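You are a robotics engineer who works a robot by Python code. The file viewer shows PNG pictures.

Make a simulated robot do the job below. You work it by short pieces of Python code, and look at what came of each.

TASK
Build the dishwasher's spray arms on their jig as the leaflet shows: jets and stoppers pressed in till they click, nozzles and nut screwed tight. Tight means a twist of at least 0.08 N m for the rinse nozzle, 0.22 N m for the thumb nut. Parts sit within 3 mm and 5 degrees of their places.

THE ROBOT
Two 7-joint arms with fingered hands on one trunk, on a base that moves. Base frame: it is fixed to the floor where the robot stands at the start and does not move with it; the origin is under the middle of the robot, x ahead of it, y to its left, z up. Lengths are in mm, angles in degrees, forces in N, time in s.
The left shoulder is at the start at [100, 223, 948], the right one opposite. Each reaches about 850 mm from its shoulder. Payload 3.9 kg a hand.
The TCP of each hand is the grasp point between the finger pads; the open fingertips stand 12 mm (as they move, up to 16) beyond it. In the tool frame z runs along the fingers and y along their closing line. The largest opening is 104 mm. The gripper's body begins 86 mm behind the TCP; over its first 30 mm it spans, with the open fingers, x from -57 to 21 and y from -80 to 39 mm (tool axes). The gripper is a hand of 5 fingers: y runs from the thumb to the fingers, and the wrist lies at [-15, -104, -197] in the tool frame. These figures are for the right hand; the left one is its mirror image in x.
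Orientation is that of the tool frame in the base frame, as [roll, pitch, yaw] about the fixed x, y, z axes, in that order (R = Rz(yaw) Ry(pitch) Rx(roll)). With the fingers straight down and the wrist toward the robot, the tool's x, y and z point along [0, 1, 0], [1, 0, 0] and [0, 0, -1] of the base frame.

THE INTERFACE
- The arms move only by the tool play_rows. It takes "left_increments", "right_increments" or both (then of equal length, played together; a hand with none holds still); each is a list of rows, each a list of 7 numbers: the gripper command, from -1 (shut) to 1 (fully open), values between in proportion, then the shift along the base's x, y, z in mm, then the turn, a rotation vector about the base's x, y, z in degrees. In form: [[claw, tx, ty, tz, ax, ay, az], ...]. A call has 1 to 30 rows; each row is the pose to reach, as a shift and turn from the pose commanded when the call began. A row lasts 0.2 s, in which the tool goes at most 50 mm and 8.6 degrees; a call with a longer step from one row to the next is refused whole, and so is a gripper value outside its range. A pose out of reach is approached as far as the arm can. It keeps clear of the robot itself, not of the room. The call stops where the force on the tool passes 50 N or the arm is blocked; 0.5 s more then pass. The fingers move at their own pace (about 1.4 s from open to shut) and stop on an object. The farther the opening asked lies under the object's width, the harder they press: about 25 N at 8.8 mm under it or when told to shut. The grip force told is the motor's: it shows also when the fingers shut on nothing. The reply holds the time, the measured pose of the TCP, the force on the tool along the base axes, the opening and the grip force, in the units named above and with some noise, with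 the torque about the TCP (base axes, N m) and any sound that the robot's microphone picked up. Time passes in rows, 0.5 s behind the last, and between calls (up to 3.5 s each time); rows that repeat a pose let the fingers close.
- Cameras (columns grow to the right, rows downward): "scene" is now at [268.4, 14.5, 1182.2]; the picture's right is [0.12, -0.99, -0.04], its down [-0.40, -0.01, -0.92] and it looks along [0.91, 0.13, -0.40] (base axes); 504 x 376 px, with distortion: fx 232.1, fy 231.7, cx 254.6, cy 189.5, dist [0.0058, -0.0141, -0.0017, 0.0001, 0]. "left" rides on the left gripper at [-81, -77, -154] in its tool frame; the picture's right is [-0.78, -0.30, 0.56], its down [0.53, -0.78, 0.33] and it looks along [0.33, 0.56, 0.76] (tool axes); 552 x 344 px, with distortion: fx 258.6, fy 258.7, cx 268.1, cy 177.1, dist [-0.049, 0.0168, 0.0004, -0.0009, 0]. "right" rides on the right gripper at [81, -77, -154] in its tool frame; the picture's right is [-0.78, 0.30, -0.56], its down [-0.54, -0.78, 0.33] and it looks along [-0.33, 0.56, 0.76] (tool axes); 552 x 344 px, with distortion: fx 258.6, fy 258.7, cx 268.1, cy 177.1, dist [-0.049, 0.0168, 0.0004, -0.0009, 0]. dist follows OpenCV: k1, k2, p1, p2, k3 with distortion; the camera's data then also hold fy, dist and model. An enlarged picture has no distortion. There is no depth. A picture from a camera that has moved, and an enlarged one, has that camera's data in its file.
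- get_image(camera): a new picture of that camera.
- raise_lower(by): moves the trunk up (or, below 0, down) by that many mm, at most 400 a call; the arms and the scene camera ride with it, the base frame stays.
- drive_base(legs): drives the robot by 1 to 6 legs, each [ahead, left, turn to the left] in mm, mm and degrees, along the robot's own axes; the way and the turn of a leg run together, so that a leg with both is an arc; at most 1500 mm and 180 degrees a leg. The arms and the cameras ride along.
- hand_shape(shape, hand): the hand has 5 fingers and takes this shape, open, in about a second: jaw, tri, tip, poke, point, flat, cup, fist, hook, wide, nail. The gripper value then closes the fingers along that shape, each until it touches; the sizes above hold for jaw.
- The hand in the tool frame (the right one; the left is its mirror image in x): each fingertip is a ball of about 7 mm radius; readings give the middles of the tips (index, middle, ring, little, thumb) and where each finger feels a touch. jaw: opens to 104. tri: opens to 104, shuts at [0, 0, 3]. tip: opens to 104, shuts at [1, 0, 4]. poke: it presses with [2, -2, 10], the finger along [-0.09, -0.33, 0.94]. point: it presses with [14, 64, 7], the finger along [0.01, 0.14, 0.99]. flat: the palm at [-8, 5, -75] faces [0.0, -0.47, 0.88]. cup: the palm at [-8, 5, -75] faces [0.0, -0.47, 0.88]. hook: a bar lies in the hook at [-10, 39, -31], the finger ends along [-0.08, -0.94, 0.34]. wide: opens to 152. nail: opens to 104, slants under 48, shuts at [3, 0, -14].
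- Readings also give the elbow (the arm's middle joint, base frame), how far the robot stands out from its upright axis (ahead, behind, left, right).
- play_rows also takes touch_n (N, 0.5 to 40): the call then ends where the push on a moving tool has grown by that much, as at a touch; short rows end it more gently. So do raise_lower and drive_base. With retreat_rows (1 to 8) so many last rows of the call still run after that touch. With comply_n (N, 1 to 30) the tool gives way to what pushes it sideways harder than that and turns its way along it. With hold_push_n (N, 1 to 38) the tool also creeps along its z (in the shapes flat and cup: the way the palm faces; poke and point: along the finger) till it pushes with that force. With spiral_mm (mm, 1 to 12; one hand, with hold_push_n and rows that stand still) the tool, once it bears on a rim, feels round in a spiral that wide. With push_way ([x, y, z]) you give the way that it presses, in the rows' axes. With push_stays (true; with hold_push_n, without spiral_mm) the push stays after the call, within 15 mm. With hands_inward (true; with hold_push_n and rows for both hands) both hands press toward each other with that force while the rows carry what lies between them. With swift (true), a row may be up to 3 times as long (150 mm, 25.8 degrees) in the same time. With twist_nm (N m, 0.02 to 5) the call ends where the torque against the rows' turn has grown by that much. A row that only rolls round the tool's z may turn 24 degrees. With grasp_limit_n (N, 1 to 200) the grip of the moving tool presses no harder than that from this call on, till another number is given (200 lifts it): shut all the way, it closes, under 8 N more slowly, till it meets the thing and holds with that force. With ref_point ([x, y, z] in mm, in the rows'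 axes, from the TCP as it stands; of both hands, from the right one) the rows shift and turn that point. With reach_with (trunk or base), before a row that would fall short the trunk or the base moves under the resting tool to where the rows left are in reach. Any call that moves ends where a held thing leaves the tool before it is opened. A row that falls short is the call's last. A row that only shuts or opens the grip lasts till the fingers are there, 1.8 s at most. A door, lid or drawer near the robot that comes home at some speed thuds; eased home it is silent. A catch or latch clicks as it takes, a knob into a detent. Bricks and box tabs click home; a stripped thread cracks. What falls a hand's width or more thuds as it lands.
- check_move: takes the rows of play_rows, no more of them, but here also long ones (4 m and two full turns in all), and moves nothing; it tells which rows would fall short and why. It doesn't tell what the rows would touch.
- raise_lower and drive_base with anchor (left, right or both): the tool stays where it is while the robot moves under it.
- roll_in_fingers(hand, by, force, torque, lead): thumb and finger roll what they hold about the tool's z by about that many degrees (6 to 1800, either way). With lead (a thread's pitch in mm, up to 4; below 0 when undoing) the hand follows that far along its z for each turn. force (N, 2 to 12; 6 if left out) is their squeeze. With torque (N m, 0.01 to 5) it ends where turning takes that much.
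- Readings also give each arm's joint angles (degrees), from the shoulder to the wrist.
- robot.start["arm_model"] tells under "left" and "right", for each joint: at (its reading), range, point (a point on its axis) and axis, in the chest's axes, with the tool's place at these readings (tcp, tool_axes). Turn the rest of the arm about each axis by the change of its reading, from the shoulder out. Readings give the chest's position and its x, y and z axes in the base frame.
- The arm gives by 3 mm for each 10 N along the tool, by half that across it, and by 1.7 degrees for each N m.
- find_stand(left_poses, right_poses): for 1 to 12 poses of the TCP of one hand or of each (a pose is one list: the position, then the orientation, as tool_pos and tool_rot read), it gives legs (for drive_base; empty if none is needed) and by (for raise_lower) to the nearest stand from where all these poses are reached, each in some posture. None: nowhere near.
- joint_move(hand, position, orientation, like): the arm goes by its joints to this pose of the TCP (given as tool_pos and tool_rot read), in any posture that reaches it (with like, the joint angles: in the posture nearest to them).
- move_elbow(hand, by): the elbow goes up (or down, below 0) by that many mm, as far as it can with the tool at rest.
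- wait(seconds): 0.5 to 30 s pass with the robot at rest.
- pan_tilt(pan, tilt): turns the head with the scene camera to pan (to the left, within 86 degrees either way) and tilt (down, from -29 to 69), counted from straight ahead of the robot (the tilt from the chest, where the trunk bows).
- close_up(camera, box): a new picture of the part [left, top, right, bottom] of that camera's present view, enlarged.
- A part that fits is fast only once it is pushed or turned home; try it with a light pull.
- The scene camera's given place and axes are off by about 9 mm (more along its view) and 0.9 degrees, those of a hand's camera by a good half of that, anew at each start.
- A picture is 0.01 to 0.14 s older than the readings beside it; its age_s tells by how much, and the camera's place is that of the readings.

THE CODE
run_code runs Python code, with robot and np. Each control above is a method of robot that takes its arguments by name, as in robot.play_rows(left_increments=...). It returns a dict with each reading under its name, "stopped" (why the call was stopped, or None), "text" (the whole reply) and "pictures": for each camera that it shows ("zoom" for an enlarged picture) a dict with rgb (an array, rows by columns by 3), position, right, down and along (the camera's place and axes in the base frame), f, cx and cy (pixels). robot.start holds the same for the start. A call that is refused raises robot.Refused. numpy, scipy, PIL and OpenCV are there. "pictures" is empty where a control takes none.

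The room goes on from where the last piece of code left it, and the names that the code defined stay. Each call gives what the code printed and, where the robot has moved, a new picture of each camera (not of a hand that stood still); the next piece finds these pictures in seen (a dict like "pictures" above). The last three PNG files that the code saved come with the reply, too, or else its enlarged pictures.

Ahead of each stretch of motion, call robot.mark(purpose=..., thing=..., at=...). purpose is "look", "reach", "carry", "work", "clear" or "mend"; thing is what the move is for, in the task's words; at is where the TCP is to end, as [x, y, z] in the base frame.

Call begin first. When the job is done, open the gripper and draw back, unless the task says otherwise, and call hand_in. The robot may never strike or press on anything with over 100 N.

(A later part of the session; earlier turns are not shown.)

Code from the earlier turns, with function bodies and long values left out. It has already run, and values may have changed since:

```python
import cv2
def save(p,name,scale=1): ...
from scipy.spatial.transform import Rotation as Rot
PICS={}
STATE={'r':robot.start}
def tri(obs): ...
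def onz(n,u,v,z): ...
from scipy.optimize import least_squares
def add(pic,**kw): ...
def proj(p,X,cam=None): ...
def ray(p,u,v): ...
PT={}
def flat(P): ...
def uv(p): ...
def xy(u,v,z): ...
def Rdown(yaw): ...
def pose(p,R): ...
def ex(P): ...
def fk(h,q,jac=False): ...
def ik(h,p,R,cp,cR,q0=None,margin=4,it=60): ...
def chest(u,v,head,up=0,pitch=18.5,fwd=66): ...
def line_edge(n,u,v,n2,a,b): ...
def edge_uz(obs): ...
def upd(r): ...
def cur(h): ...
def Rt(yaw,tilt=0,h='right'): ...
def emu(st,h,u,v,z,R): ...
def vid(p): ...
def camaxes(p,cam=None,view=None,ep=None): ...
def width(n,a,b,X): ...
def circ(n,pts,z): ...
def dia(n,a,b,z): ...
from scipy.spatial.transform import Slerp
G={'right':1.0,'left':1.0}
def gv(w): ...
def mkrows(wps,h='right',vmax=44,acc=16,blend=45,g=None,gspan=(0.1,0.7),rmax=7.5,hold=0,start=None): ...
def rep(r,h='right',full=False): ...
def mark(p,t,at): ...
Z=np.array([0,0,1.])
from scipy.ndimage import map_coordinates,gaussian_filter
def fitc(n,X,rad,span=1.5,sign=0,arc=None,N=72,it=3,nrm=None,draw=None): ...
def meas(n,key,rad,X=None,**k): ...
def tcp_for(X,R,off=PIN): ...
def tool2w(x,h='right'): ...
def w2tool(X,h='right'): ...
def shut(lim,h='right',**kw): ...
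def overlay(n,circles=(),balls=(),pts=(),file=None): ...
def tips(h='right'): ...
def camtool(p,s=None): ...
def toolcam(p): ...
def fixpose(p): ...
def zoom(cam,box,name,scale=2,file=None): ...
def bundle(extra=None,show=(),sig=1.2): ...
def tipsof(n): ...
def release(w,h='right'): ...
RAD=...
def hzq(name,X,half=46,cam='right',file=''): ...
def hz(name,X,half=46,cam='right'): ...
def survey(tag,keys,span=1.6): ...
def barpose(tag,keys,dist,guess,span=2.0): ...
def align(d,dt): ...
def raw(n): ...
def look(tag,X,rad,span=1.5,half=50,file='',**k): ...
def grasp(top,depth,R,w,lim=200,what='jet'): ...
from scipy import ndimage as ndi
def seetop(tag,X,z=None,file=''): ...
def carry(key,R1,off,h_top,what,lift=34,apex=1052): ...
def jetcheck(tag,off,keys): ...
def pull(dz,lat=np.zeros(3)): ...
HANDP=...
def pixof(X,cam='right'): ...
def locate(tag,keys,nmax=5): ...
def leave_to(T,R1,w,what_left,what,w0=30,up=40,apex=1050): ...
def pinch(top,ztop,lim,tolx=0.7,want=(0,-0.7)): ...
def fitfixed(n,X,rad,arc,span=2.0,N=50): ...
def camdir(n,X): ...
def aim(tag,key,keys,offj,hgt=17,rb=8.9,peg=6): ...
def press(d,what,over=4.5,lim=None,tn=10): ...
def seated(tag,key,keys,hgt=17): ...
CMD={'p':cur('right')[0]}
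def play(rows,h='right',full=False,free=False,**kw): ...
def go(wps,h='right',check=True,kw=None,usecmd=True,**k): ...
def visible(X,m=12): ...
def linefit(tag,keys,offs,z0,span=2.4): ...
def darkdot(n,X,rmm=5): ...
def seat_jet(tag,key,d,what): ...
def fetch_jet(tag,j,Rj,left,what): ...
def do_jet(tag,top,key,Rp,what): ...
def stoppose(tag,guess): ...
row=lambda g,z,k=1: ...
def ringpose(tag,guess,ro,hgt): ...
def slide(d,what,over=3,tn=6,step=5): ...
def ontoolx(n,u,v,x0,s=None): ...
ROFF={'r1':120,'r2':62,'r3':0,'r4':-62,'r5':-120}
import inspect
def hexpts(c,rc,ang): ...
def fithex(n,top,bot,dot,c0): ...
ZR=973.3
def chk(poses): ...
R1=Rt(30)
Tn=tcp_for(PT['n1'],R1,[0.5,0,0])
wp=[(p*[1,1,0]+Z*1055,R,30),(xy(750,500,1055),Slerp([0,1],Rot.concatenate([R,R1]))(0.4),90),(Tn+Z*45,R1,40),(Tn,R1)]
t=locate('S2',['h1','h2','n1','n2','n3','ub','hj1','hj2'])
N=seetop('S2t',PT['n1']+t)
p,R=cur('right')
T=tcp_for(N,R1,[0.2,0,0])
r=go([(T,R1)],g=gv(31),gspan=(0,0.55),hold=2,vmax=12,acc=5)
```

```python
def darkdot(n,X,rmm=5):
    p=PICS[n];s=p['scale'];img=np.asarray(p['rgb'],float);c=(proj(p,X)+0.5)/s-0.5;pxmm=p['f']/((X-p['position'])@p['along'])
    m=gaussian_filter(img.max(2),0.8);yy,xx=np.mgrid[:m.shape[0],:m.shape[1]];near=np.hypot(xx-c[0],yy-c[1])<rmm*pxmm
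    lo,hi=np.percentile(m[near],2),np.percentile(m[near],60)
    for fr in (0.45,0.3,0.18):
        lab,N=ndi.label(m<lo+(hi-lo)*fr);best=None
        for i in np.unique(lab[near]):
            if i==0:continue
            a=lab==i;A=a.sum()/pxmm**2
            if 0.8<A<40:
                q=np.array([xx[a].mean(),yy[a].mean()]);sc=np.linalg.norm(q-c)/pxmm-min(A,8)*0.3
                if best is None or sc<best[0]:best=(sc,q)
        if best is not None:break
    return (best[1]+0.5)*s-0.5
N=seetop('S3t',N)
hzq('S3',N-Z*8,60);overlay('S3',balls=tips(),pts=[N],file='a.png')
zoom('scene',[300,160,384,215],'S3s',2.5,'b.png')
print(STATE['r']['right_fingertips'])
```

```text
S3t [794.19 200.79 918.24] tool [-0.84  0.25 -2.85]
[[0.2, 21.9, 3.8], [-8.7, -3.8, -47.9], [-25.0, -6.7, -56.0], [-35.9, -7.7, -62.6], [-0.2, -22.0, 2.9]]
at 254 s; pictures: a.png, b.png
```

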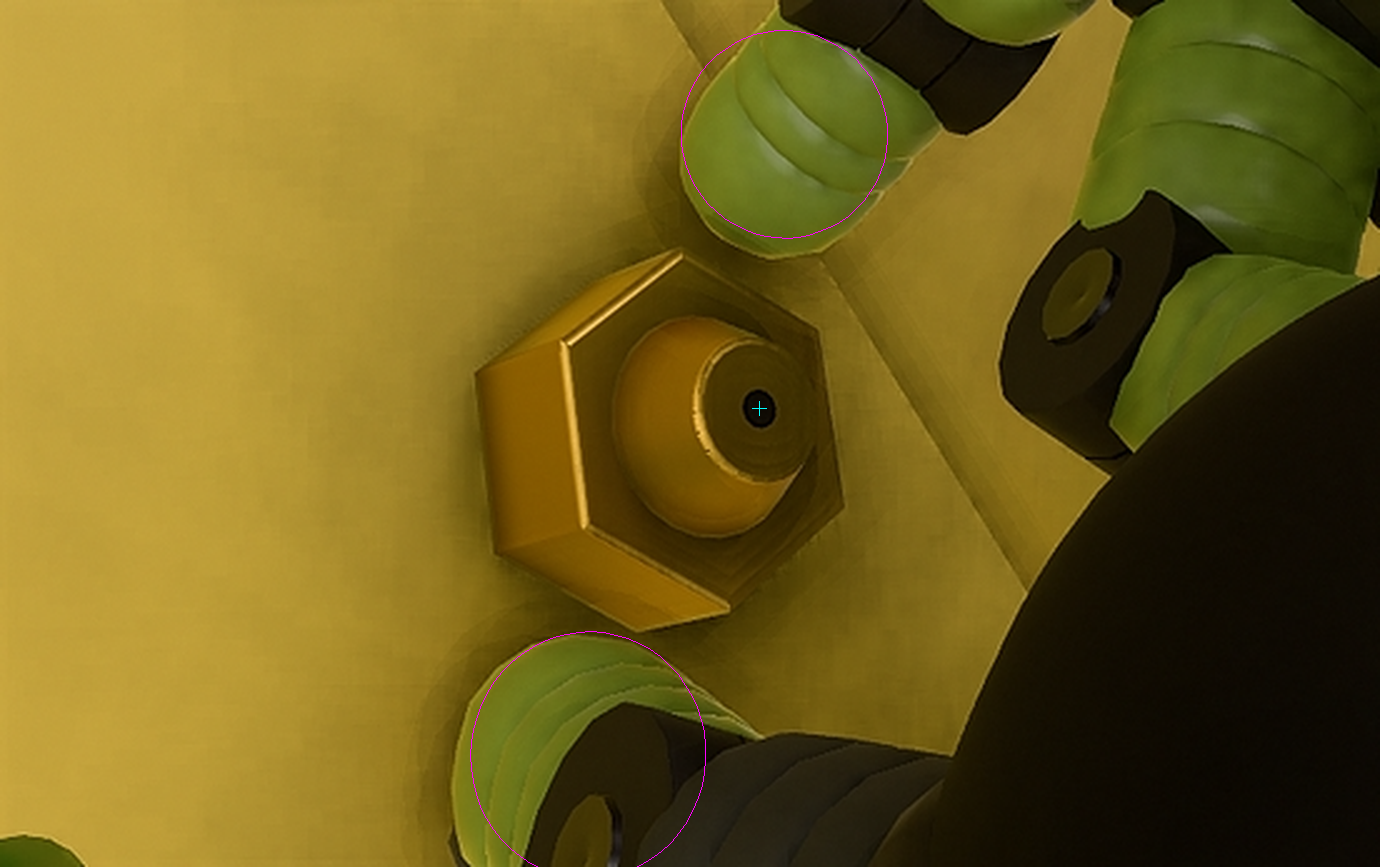

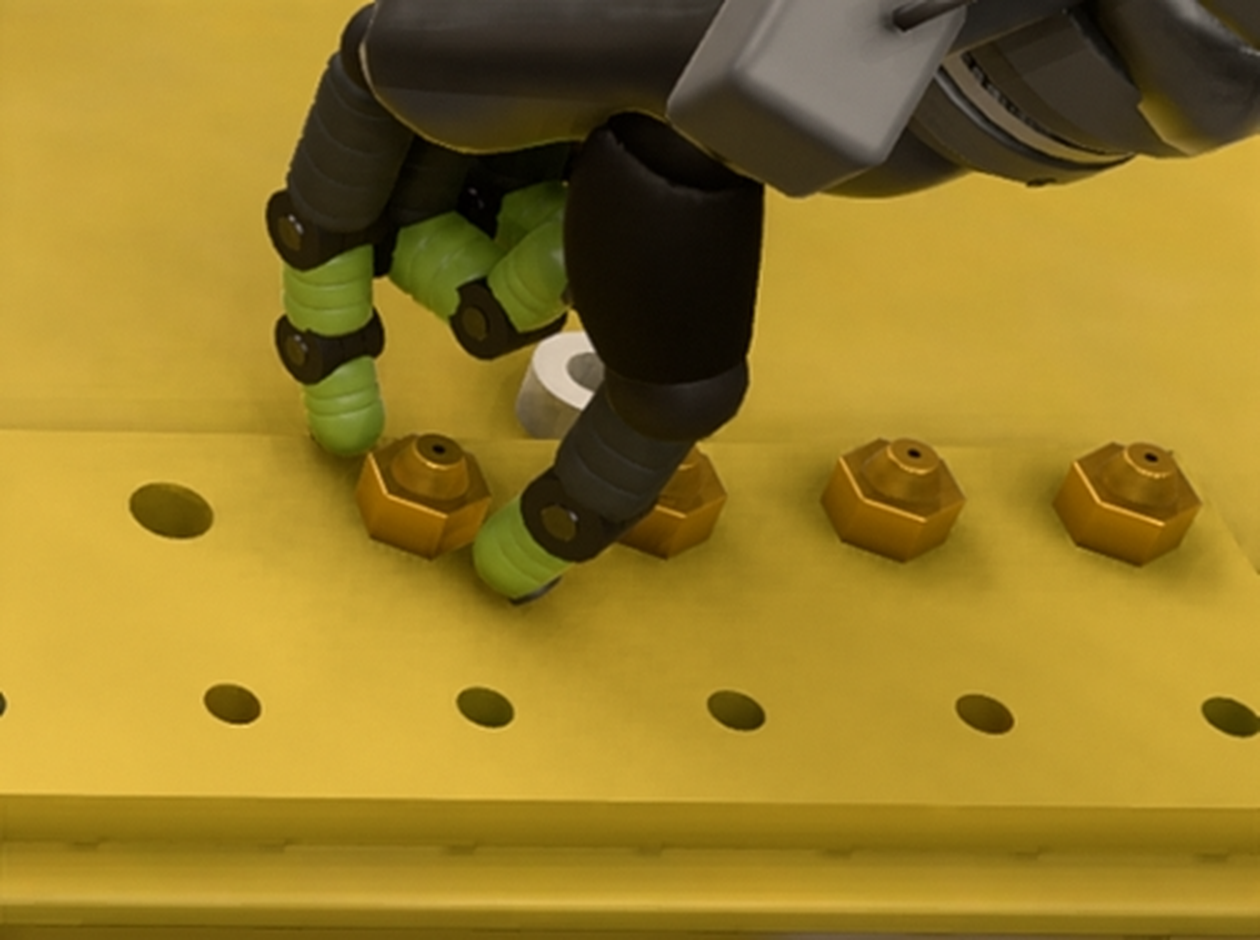

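```python
p,R=cur('right');dl=R.apply([-0.6,0,0])
mark('reach','rinse nozzle',p-Z*2.5)
r=play([[G['right'],*map(float,dl-Z*z),0,0,0] for z in (1,1.8,2.6,3.4,4.2,4.2)],full=True,touch_n=2)
N=seetop('S4t',N)
```

```text
meas-cmd [0. 0. 0.]
t=255.1 uvz [794.1  201.21 915.4 ] rot [-179.9, -0.2, 108.4] F [-0.3, 0.5, 0.8] T [-0.01, 0.0, 0.02] gap 31.0 gf 0.0 stop: stopped in row 4 (right hand): the force on the tool changed by as much as was asked; the commanded pose now lies on the row's line, as far along as the tool got {'right_touch': [[3.4, 24.5, 11.9], None, None, None, None], "right joints allow a turn about the tool's z of": [160.0, -170.0], 'stopped in row 4 (right hand)': "the force on the tool changed by as much as was asked; the commanded pose now lies on the row's line, as far along as the tool got"}
  tips [0.2, 21.9, 3.8] [-0.2, -24.5, 3.0] q [95.0, 98.6, -90.0, 110.1, 82.6, -53.4, 12.5] elbow [ 468.06  -42.57 1111.9 ] chest [278.2, 386.2, 1117.0]
  S4t [794.16 200.82 918.24] tool [-0.37 -0.14 -2.84]
at 255 s; pictures: scene, 1058_zoom.png
```

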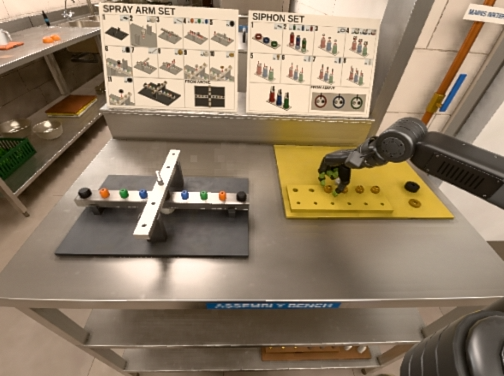

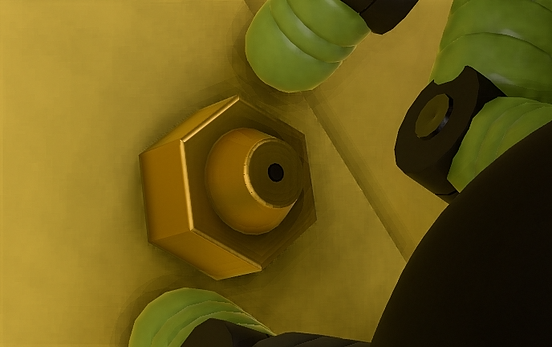

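```python
def locate(tag,keys,nmax=6,sz=1.0):
    px=pixof(np.array([PT[k] for k in keys]));obs=[]
    for k,q in zip(keys,px):
        m=RAD[k]*1.5+6
        if not(m<q[0]<552-m and m<q[1]<344-m) or cv2.pointPolygonTest(HANDP,(float(q[0]),float(q[1])),False)>0 or len(obs)>=nmax:continue
        n=tag+k;hzq(n,PT[k],50);raw(n)
        try:
            X0=onz(n,*darkdot(n,PT[k]),PT[k][2]) if k[0] in 'jn' else PT[k]
            X,rad,e=fitc(n,X0,RAD[k],span=min(2.5,RAD[k]*0.5))
        except Exception as ex_:print('  fail',k);continue
        if e<0.12 and abs(rad-RAD[k])<0.45:obs.append((n,proj(n,X),k))
        else:print('  skip',k,round(rad,2),round(e,2))
    f=lambda t:np.concatenate([(proj(n,PT[k]+t)-q)/3 for n,q,k in obs]+[t/[3,3,sz]])
    s=least_squares(f,np.zeros(3),loss='soft_l1');print('  locate',uv(s.x),[o[2] for o in obs],'res',np.abs(s.fun[:-3]).max().round(1) if obs else None);return s.x
t=locate('S5',['h1','h2','n1','n3','hj1','hj2','hj3'],nmax=7,sz=4)
print(w2tool(PT['n1']+t))
print({k:uv(PT[k]) for k in ['h1','h2','hj1','hj2','hj3']})
```

```text
locate [ 1.11 -0.91  1.12] ['h1', 'h2', 'hj1', 'hj2', 'hj3'] res 0.9
[ 0.29  0.41 -3.98]
{'h1': array([793.21, 292.56, 901.35]), 'h2': array([793.08, 247.6 , 901.42]), 'hj1': array([743.24, 292.61, 901.5 ]), 'hj2': array([743.19, 247.59, 901.4 ]), 'hj3': array([742.99, 202.52, 901.44])}
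at 255 s; pictures: 1066_zoom.png, 1068_zoom.png, 1070_zoom.png
```

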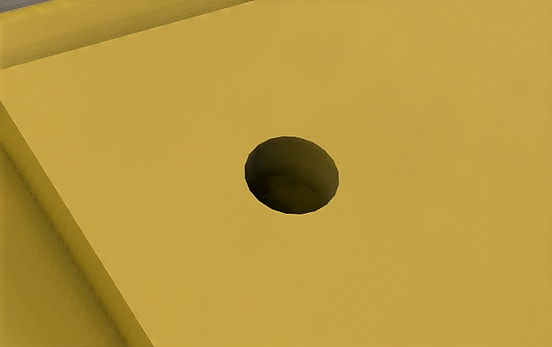

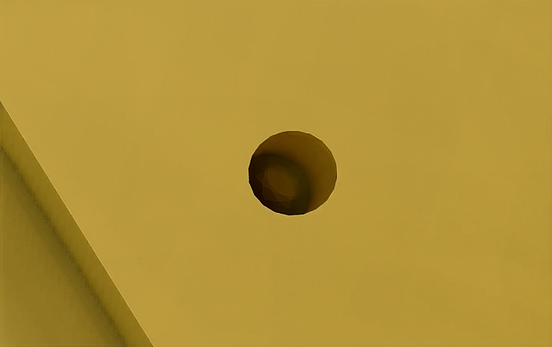

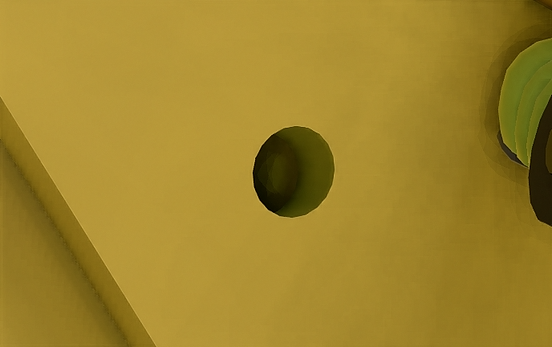

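```python
p,R=cur('right');mark('reach','rinse nozzle',p)
r=play([[-1,0,0,0,0,0,0]],full=True,grasp_limit_n=6,hold_push_n=2)
N=seetop('S6t',PT['n1']+t)
hzq('S6',N-Z*8,60);overlay('S6',balls=tips(),pts=[N],file='a.png')
zoom('scene',[300,160,384,215],'S6s',2.5,'b.png')
```

```text
meas-cmd [0. 0. 0.]
t=256.2 uvz [793.94 200.98 913.3 ] rot [180.0, -0.2, 108.4] F [0.1, -0.5, 4.1] T [-0.03, -0.03, 0.03] gap 16.7 gf 5.1 stop: None {'right_touch': [[0.4, 12.6, 7.5], None, None, None, [1.2, -11.5, 4.8]], "right joints allow a turn about the tool's z of": [160.0, -170.0]}
  tips [-0.1, 15.5, 4.2] [0.0, -15.2, 2.9] q [94.9, 98.6, -90.0, 110.0, 82.6, -53.1, 12.5] elbow [ 468.06  -42.57 1111.9 ] chest [278.0, 386.4, 1117.0]
  S6t [792.15 202.   919.38] tool [ 1.81 -1.04 -6.08]
at 256 s; pictures: scene, right, a.png, b.png
```

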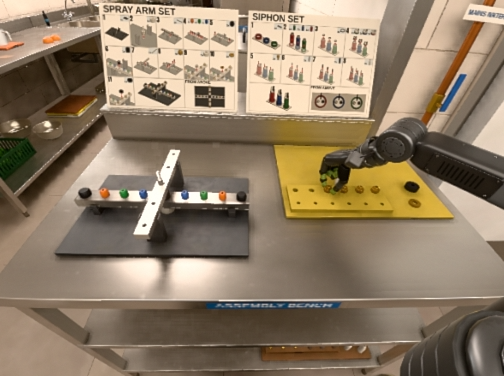

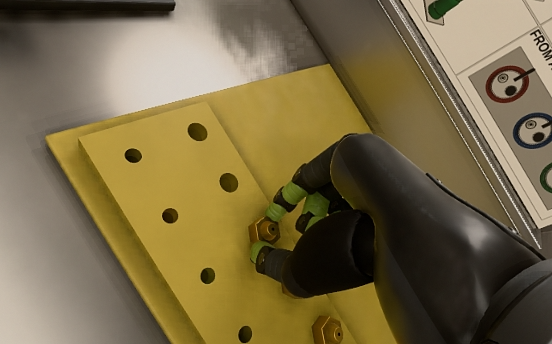

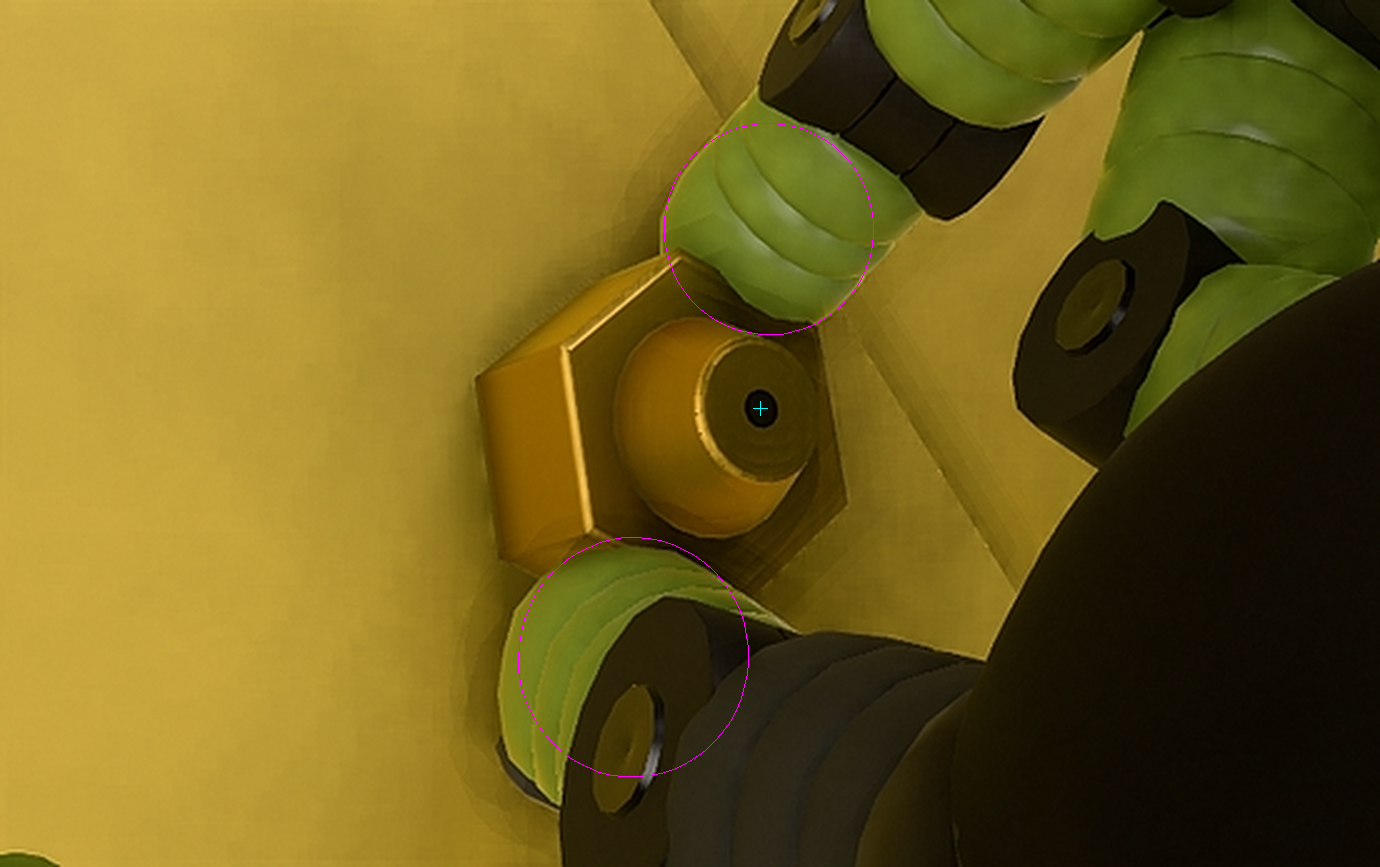

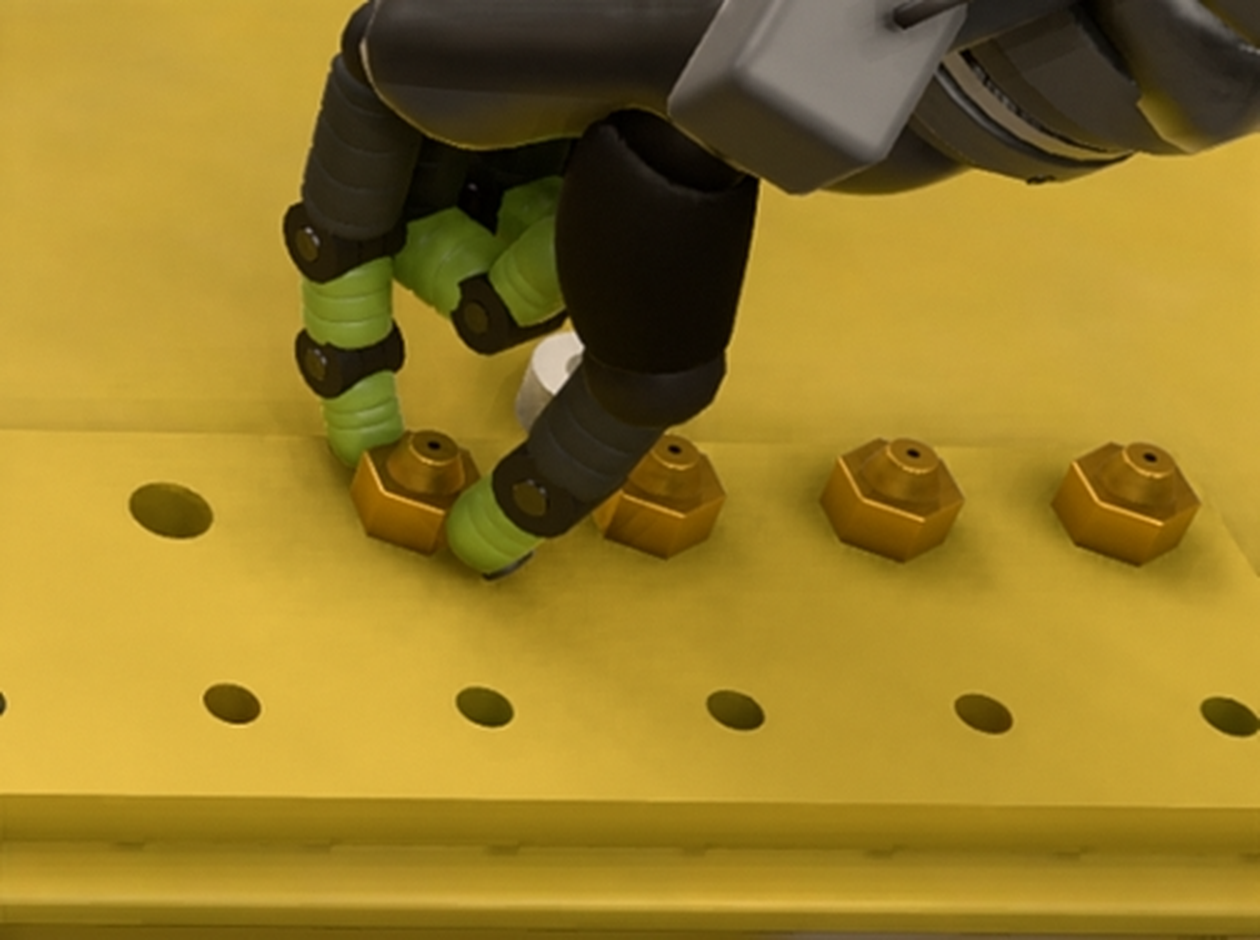

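```python
p,R=cur('right');mark('carry','rinse nozzle',PT['r5']+Z*22)
r=play([[-1,0,0,z,0,0,0] for z in (4,10,18,27,34,36)],full=True,free=True)
N=seetop('S7t',tool2w([0.3,0,-4.3]))
hzq('S7',N-Z*10,50);overlay('S7',balls=tips(),pts=[N],file='a.png')
zoom('scene',[300,150,384,205],'S7s',2.5,'b.png')
```

```text
meas-cmd [-1.84  0.03 -1.  ]
t=257.8 uvz [792.1 201.  948.3] rot [-179.9, -0.2, 108.4] F [0.4, -1.0, 0.0] T [0.0, 0.01, 0.01] gap 14.1 gf 6.3 stop: None {'right_touch': [[0.1, 10.1, 2.6], None, None, None, [-0.2, -9.5, 2.4]], "right joints allow a turn about the tool's z of": [160.0, -170.0]}
  tips [-0.1, 15.5, 4.2] [-0.4, -14.0, 2.8] q [96.8, 98.5, -85.2, 109.9, 85.0, -59.6, 11.7] elbow [ 464.36  -40.99 1112.1 ] chest [278.3, 386.2, 1117.0]
  S7t [791.74 201.77 952.6 ] tool [ 0.86  0.07 -4.3 ]
at 258 s; pictures: scene, right, a.png, b.png
```

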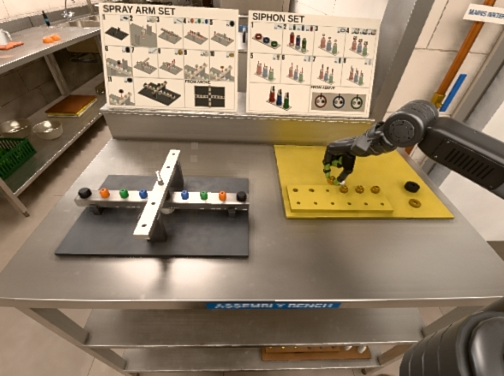

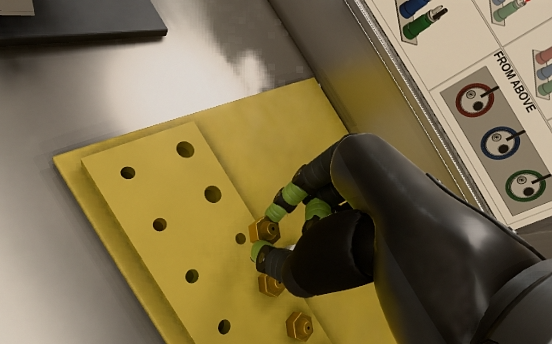

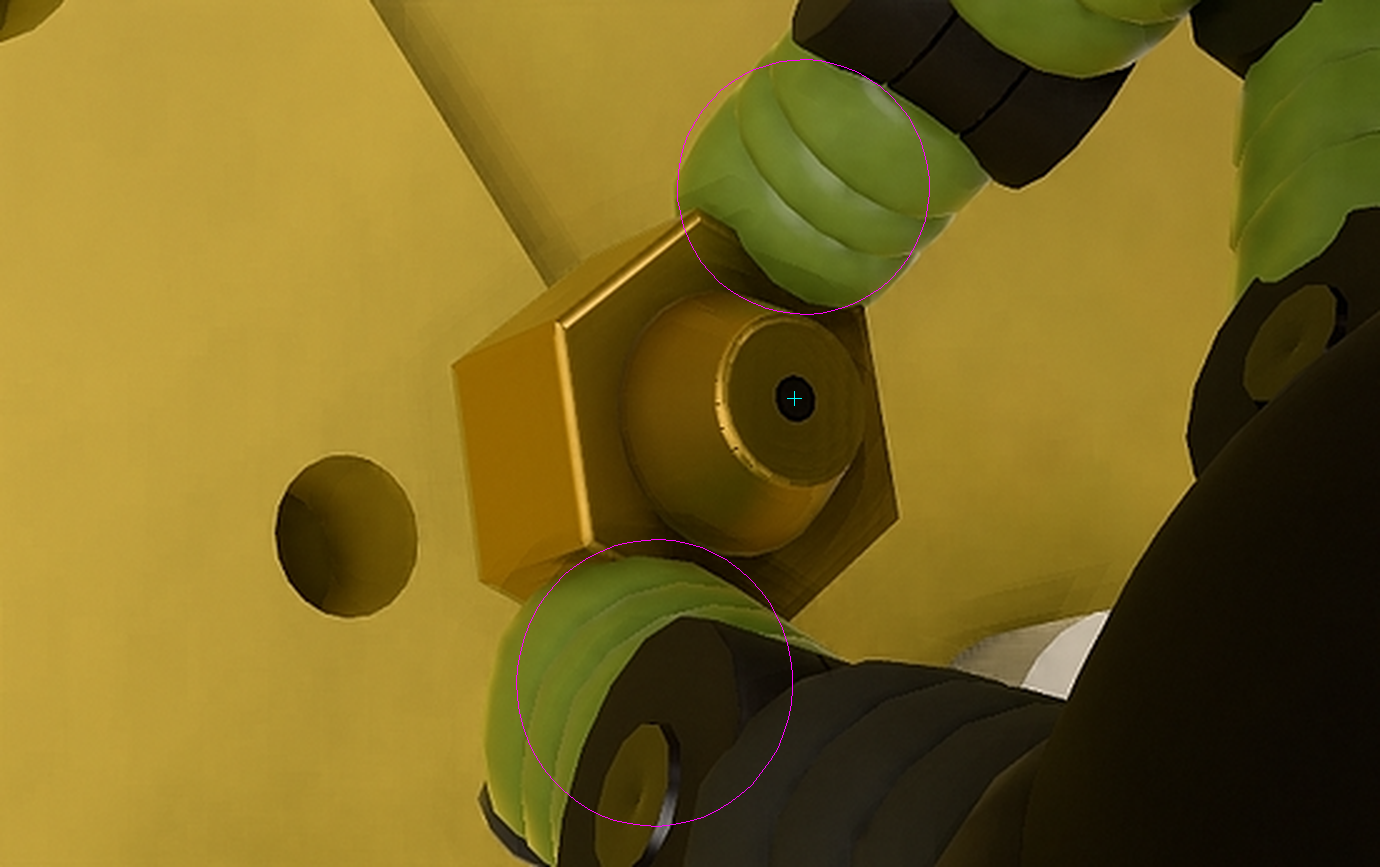

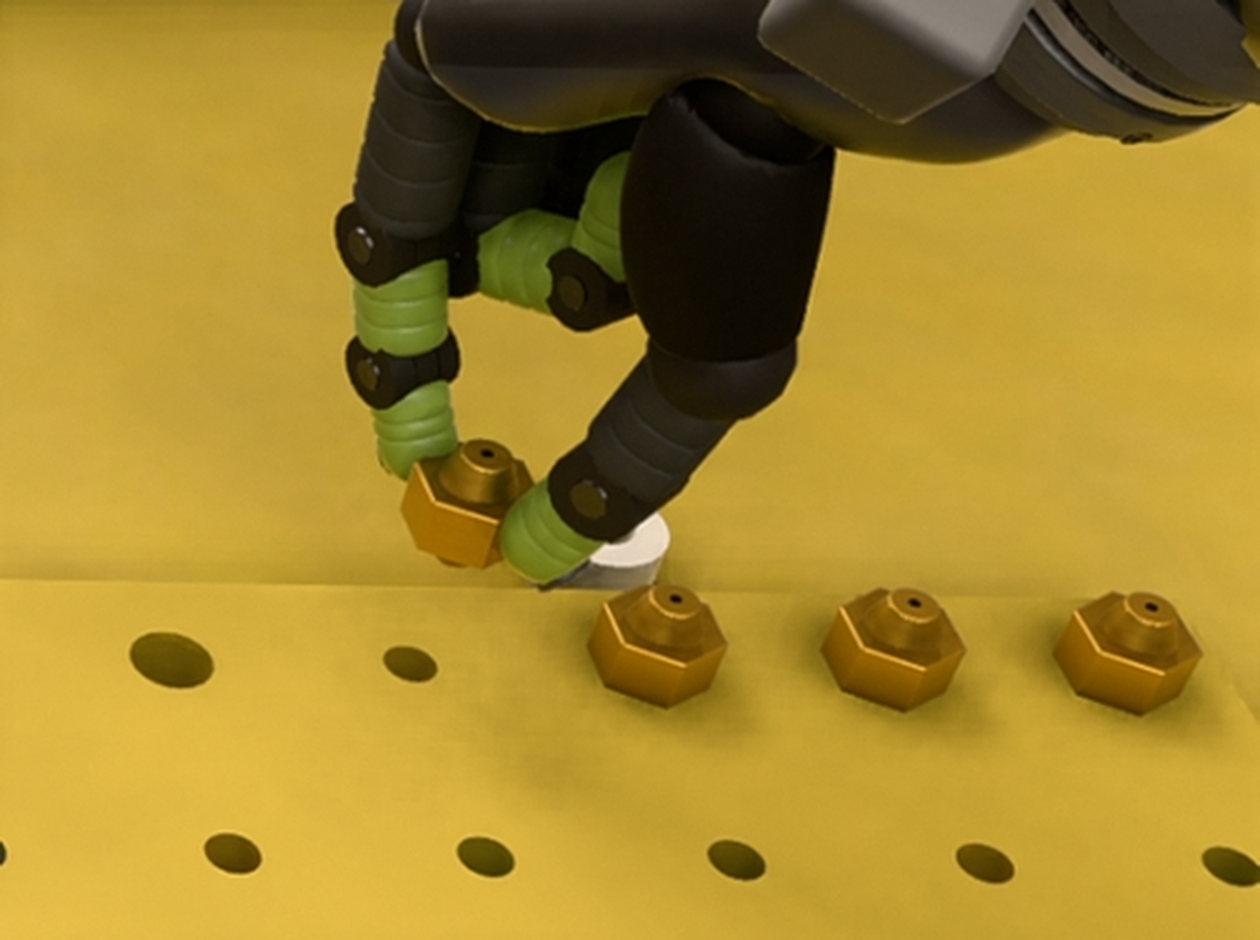

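```python
HEXR,HEXH,NOZH=11.5,11.0,17.0
def nozmodel(x):
    # x: top point in tool frame (3), rotvec tool (3; deg). returns world pts
    Rr=Rot.from_rotvec(x[3:6],degrees=True);a=np.radians(60*np.arange(6))
    ring=np.c_[HEXR*np.cos(a),HEXR*np.sin(a),np.zeros(6)]
    L=np.vstack([[0,0,0],ring+[0,0,NOZH-HEXH],ring+[0,0,NOZH]])
    return Rr.apply(L)+x[:3]
def nozfit_pts(n,top,bot,dot,x0=(0.5,0,-4.3,0,0,0)):
    p,R=cur('right')
    def f(x):
        Q=proj(n,R.apply(nozmodel(x))+p);r=[Q[0]-dot]
        for q in top:r.append(Q[1:7][np.argmin(np.linalg.norm(Q[1:7]-q,axis=1))]-q)
        for q in bot:r.append(Q[7:][np.argmin(np.linalg.norm(Q[7:]-q,axis=1))]-q)
        return np.concatenate(r)
    s=least_squares(f,np.array(x0,float));print(s.x.round(2),np.abs(s.fun).max().round(1));return s.x
x=nozfit_pts('S7',[(700,210),(863,306),(898,517),(587,546),(558,323)],[(451,366),(480,580)],(794,398))
N=seetop('S8t',tool2w([0.3,0,-4.3]))
```

```text
[ 0.01  0.77 -2.76  1.31 -0.06 -0.83] 1.9
  S8t [791.74 201.77 952.6 ] tool [ 0.86  0.07 -4.3 ]
at 258 s; pictures: 1086_zoom.png
```

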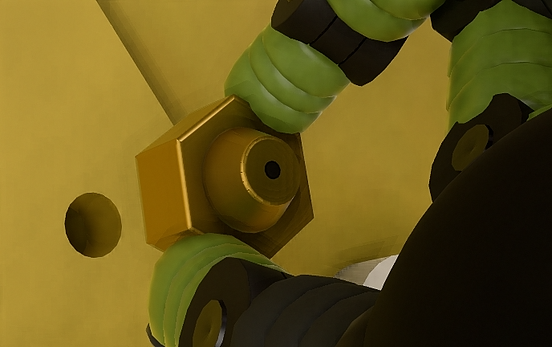

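```python
def tojig(key,off,h,what,R1=None,apex=1032,lift=0):
    R1=R1 or Rt(89.5)
    p,R=cur('right');T=tcp_for(PT[key],R1,[off[0],off[1],0])+Z*h;a,b=uv(p),uv(T);mark('carry',what,T-Z*12)
    S=Slerp([0,1],Rot.concatenate([R,R1]))
    wp=([(p+Z*(lift+20),R,22)] if lift else [])+[(xy((a[0]+b[0])/2,400,apex-12),S(0.55),120),(xy(b[0],b[1],apex),R1,24),(T,R1)]
    return go(wp,hold=2)
r=tojig('r5',(0.4,0.4),32,'rinse nozzle')
N=seetop('S9t',tool2w([0.3,0,-4.0]))
hzq('S9',N-Z*18,60,file='a.png')
zoom('scene',[145,120,229,175],'S9s',2.5,'b.png')
```

```text
meas-cmd [-0.04 -1.17  0.7 ]
t=261.6 uvz [ 846.75  619.58 1006.  ] rot [179.9, 0.5, 167.9] F [0.2, 0.6, -0.6] T [-0.02, -0.03, -0.01] gap 14.1 gf 6.0 stop: None {'left_mean force': [0.13, -0.05, -0.15], 'right_mean force': [-0.03, 0.07, -0.09], 'right_touch': [[0.2, 9.7, 4.1], None, None, None, [-0.3, -9.4, 2.4]], "right joints allow a turn about the tool's z of": [140.0, -20.0]}
  tips [-0.1, 15.5, 4.2] [-0.4, -14.0, 2.8] q [99.2, 25.7, -77.7, 49.3, 105.8, -73.0, -38.7] elbow [ 658.46  295.47 1136.5 ] chest [279.5, 388.0, 1116.6]
  S9t [ 846.29  619.83 1010.  ] tool [ 0.43  0.25 -4.  ]
at 262 s; pictures: scene, right, a.png, b.png
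```

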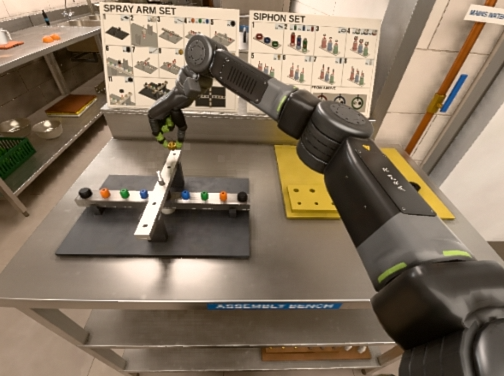

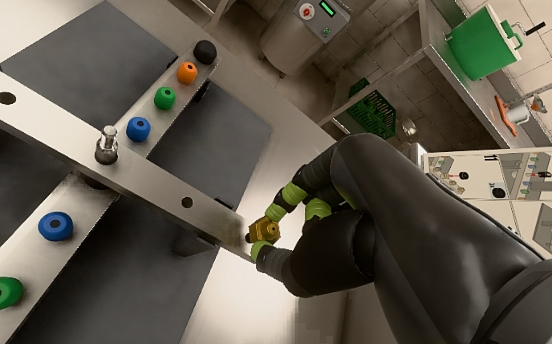

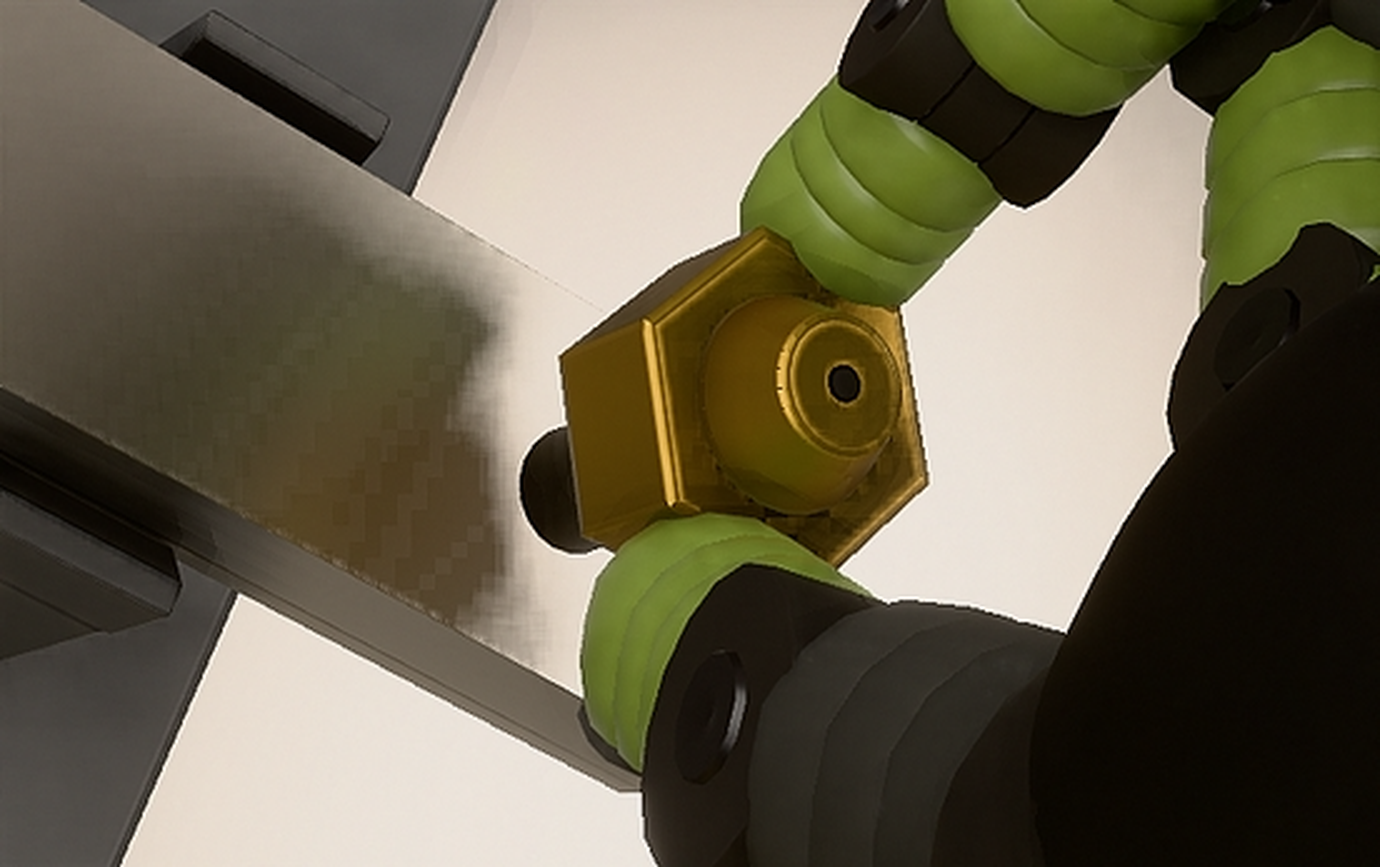

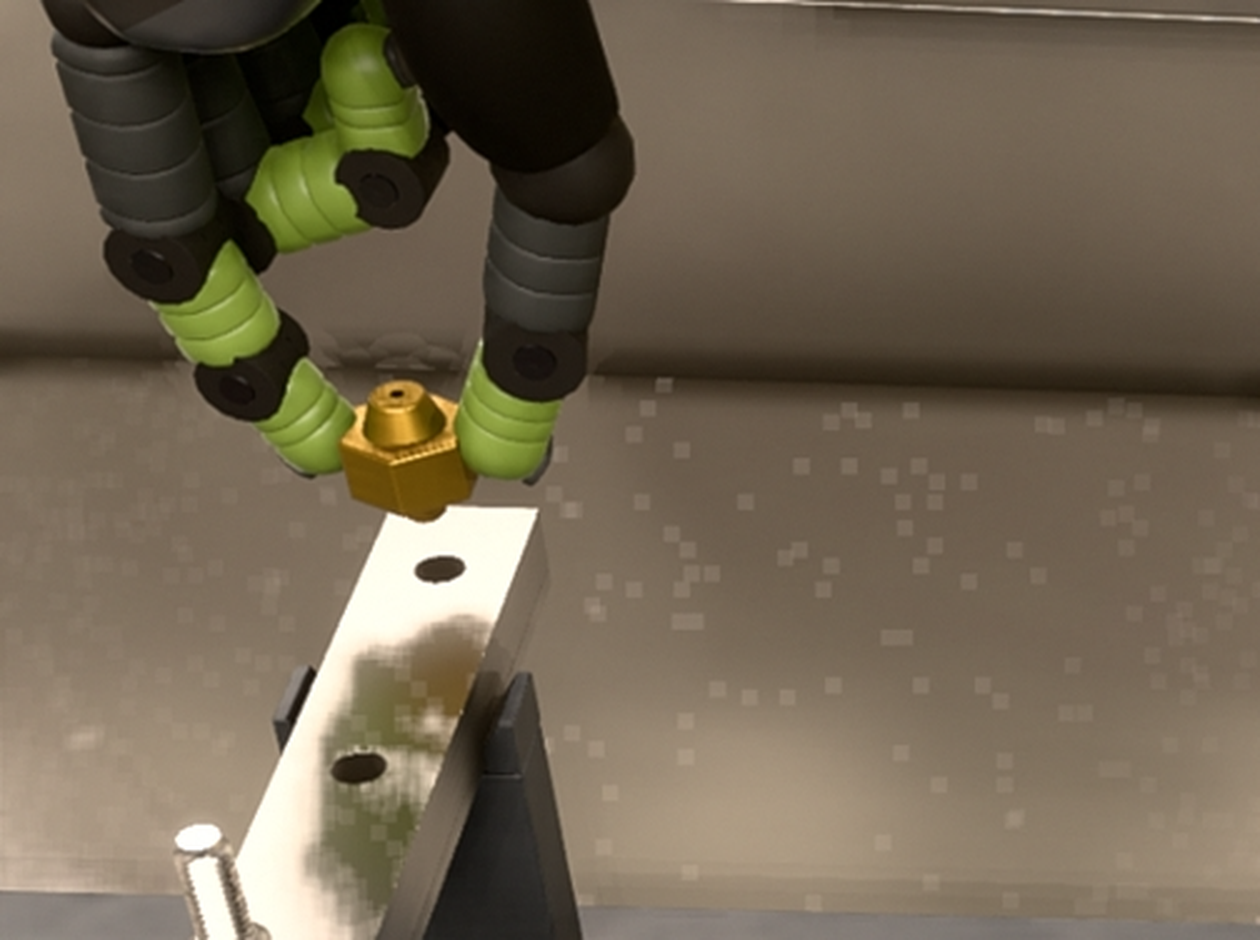

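```python
RO={k:v for k,v in ROFF.items()}
Hh=linefit('S10',['r4','r2','r1'],RO,ZR)
for k in Hh:print(k,uv(Hh[k]))
hzq('S10h',Hh['r5'],46);raw('S10h');a=camdir('S10h',Hh['r5'])
X,e=fitfixed('S10h',Hh['r5'],4.4,(a-40,a+100),span=1.8);print(uv(X),e,a)
overlay('S10h',circles=[(X,4.4,'lime'),(Hh['r5'],4.4,'red')],file='a.png')
x=nozfit_pts('S9',[(763,227),(899,306),(929,478),(670,507),(644,319)],[(560,356),(582,537)],(843,383))
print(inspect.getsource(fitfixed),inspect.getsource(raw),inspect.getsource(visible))
```

```text
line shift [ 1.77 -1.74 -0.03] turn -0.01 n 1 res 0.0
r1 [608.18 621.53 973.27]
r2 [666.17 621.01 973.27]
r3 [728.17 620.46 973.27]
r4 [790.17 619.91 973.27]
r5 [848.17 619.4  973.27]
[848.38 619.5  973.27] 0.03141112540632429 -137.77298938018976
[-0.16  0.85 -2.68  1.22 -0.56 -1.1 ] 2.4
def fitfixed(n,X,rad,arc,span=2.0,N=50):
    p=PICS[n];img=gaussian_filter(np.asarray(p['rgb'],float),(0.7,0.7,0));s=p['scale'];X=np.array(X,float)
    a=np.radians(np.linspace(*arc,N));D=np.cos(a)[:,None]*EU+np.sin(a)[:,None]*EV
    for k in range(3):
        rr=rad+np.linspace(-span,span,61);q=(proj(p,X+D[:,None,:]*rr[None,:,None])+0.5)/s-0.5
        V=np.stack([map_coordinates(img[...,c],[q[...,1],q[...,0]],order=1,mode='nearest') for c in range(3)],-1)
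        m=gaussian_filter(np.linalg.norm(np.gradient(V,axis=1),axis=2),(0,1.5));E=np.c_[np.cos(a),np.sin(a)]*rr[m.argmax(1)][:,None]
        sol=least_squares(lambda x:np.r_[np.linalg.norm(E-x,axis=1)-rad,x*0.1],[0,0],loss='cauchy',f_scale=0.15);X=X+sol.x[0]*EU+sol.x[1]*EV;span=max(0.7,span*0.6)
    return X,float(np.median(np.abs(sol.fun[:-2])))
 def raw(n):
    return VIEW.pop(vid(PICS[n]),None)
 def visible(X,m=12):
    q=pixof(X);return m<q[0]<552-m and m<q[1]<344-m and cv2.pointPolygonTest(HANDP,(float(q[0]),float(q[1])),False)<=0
at 262 s; pictures: a.png
```

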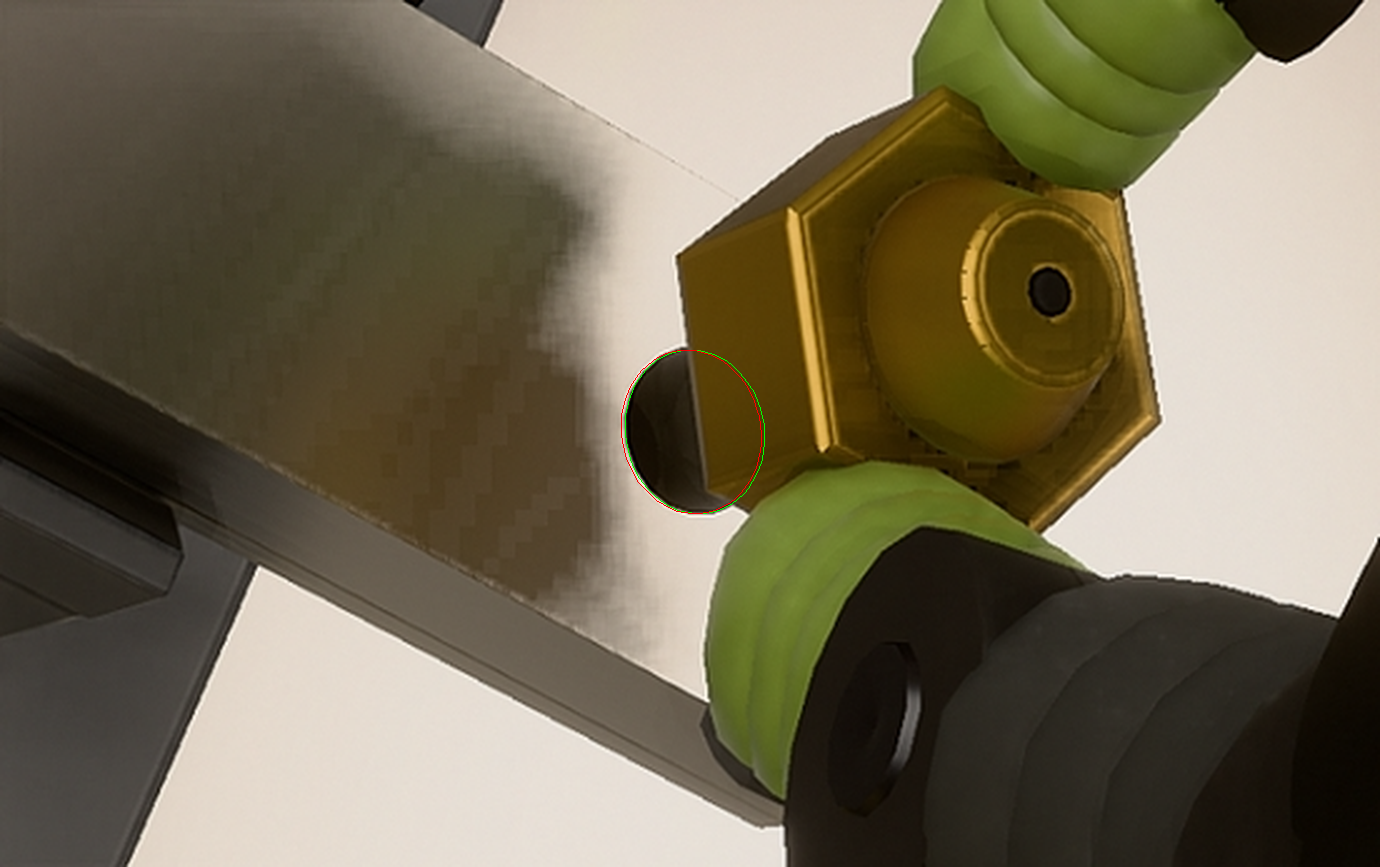

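```python
hole=xy(848.1,619.3,973.8);peg=tool2w([0,0.2,21]);d=(hole-peg)*[1,1,0];print(uv(d),uv(peg))
p,R=cur('right');mark('carry','rinse nozzle',p+d-Z*16)
zs=[1.5,4,7,9.5,11.5,13,14.5,16,17.5,19,20.5,22]
r=play([[-1,*map(float,d*(0.7 if i==0 else 1)-Z*z),0,0,0] for i,z in enumerate(zs)],full=True,touch_n=2.0)
N=seetop('S11t',tool2w([0.3,0,-4.0]))
hzq('S11',N-Z*14,50,file='a.png')
zoom('scene',[145,125,229,180],'S11s',2.5,'b.png')
```

```text
[ 1.17 -0.52 -0.  ] [846.93 619.82 985.  ]
  meas-cmd [0. 0. 0.]
t=264.2 uvz [847.7  620.39 990.4 ] rot [179.9, 0.4, 167.9] F [-0.4, 0.0, 0.5] T [0.03, 0.03, 0.02] gap 13.8 gf 6.0 stop: stopped in row 11 (right hand): the force on the tool changed by as much as was asked; the commanded pose now lies on the row's line, as far along as the tool got {'right_touch': [[-0.1, 9.1, 4.4], None, None, None, [0.4, -10.2, 3.1]], "right joints allow a turn about the tool's z of": [140.0, -20.0], 'stopped in row 11 (right hand)': "the force on the tool changed by as much as was asked; the commanded pose now lies on the row's line, as far along as the tool got"}
  tips [-0.1, 15.5, 4.2] [-0.4, -14.0, 2.8] q [97.5, 26.1, -77.4, 49.9, 105.2, -71.8, -39.2] elbow [ 661.3  293.6 1128.4] chest [279.2, 388.0, 1116.6]
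  S11t [847.63 620.44 994.4 ] tool [ 0.05  0.05 -4.  ]
at 264 s; pictures: scene, right, a.png, b.png
```

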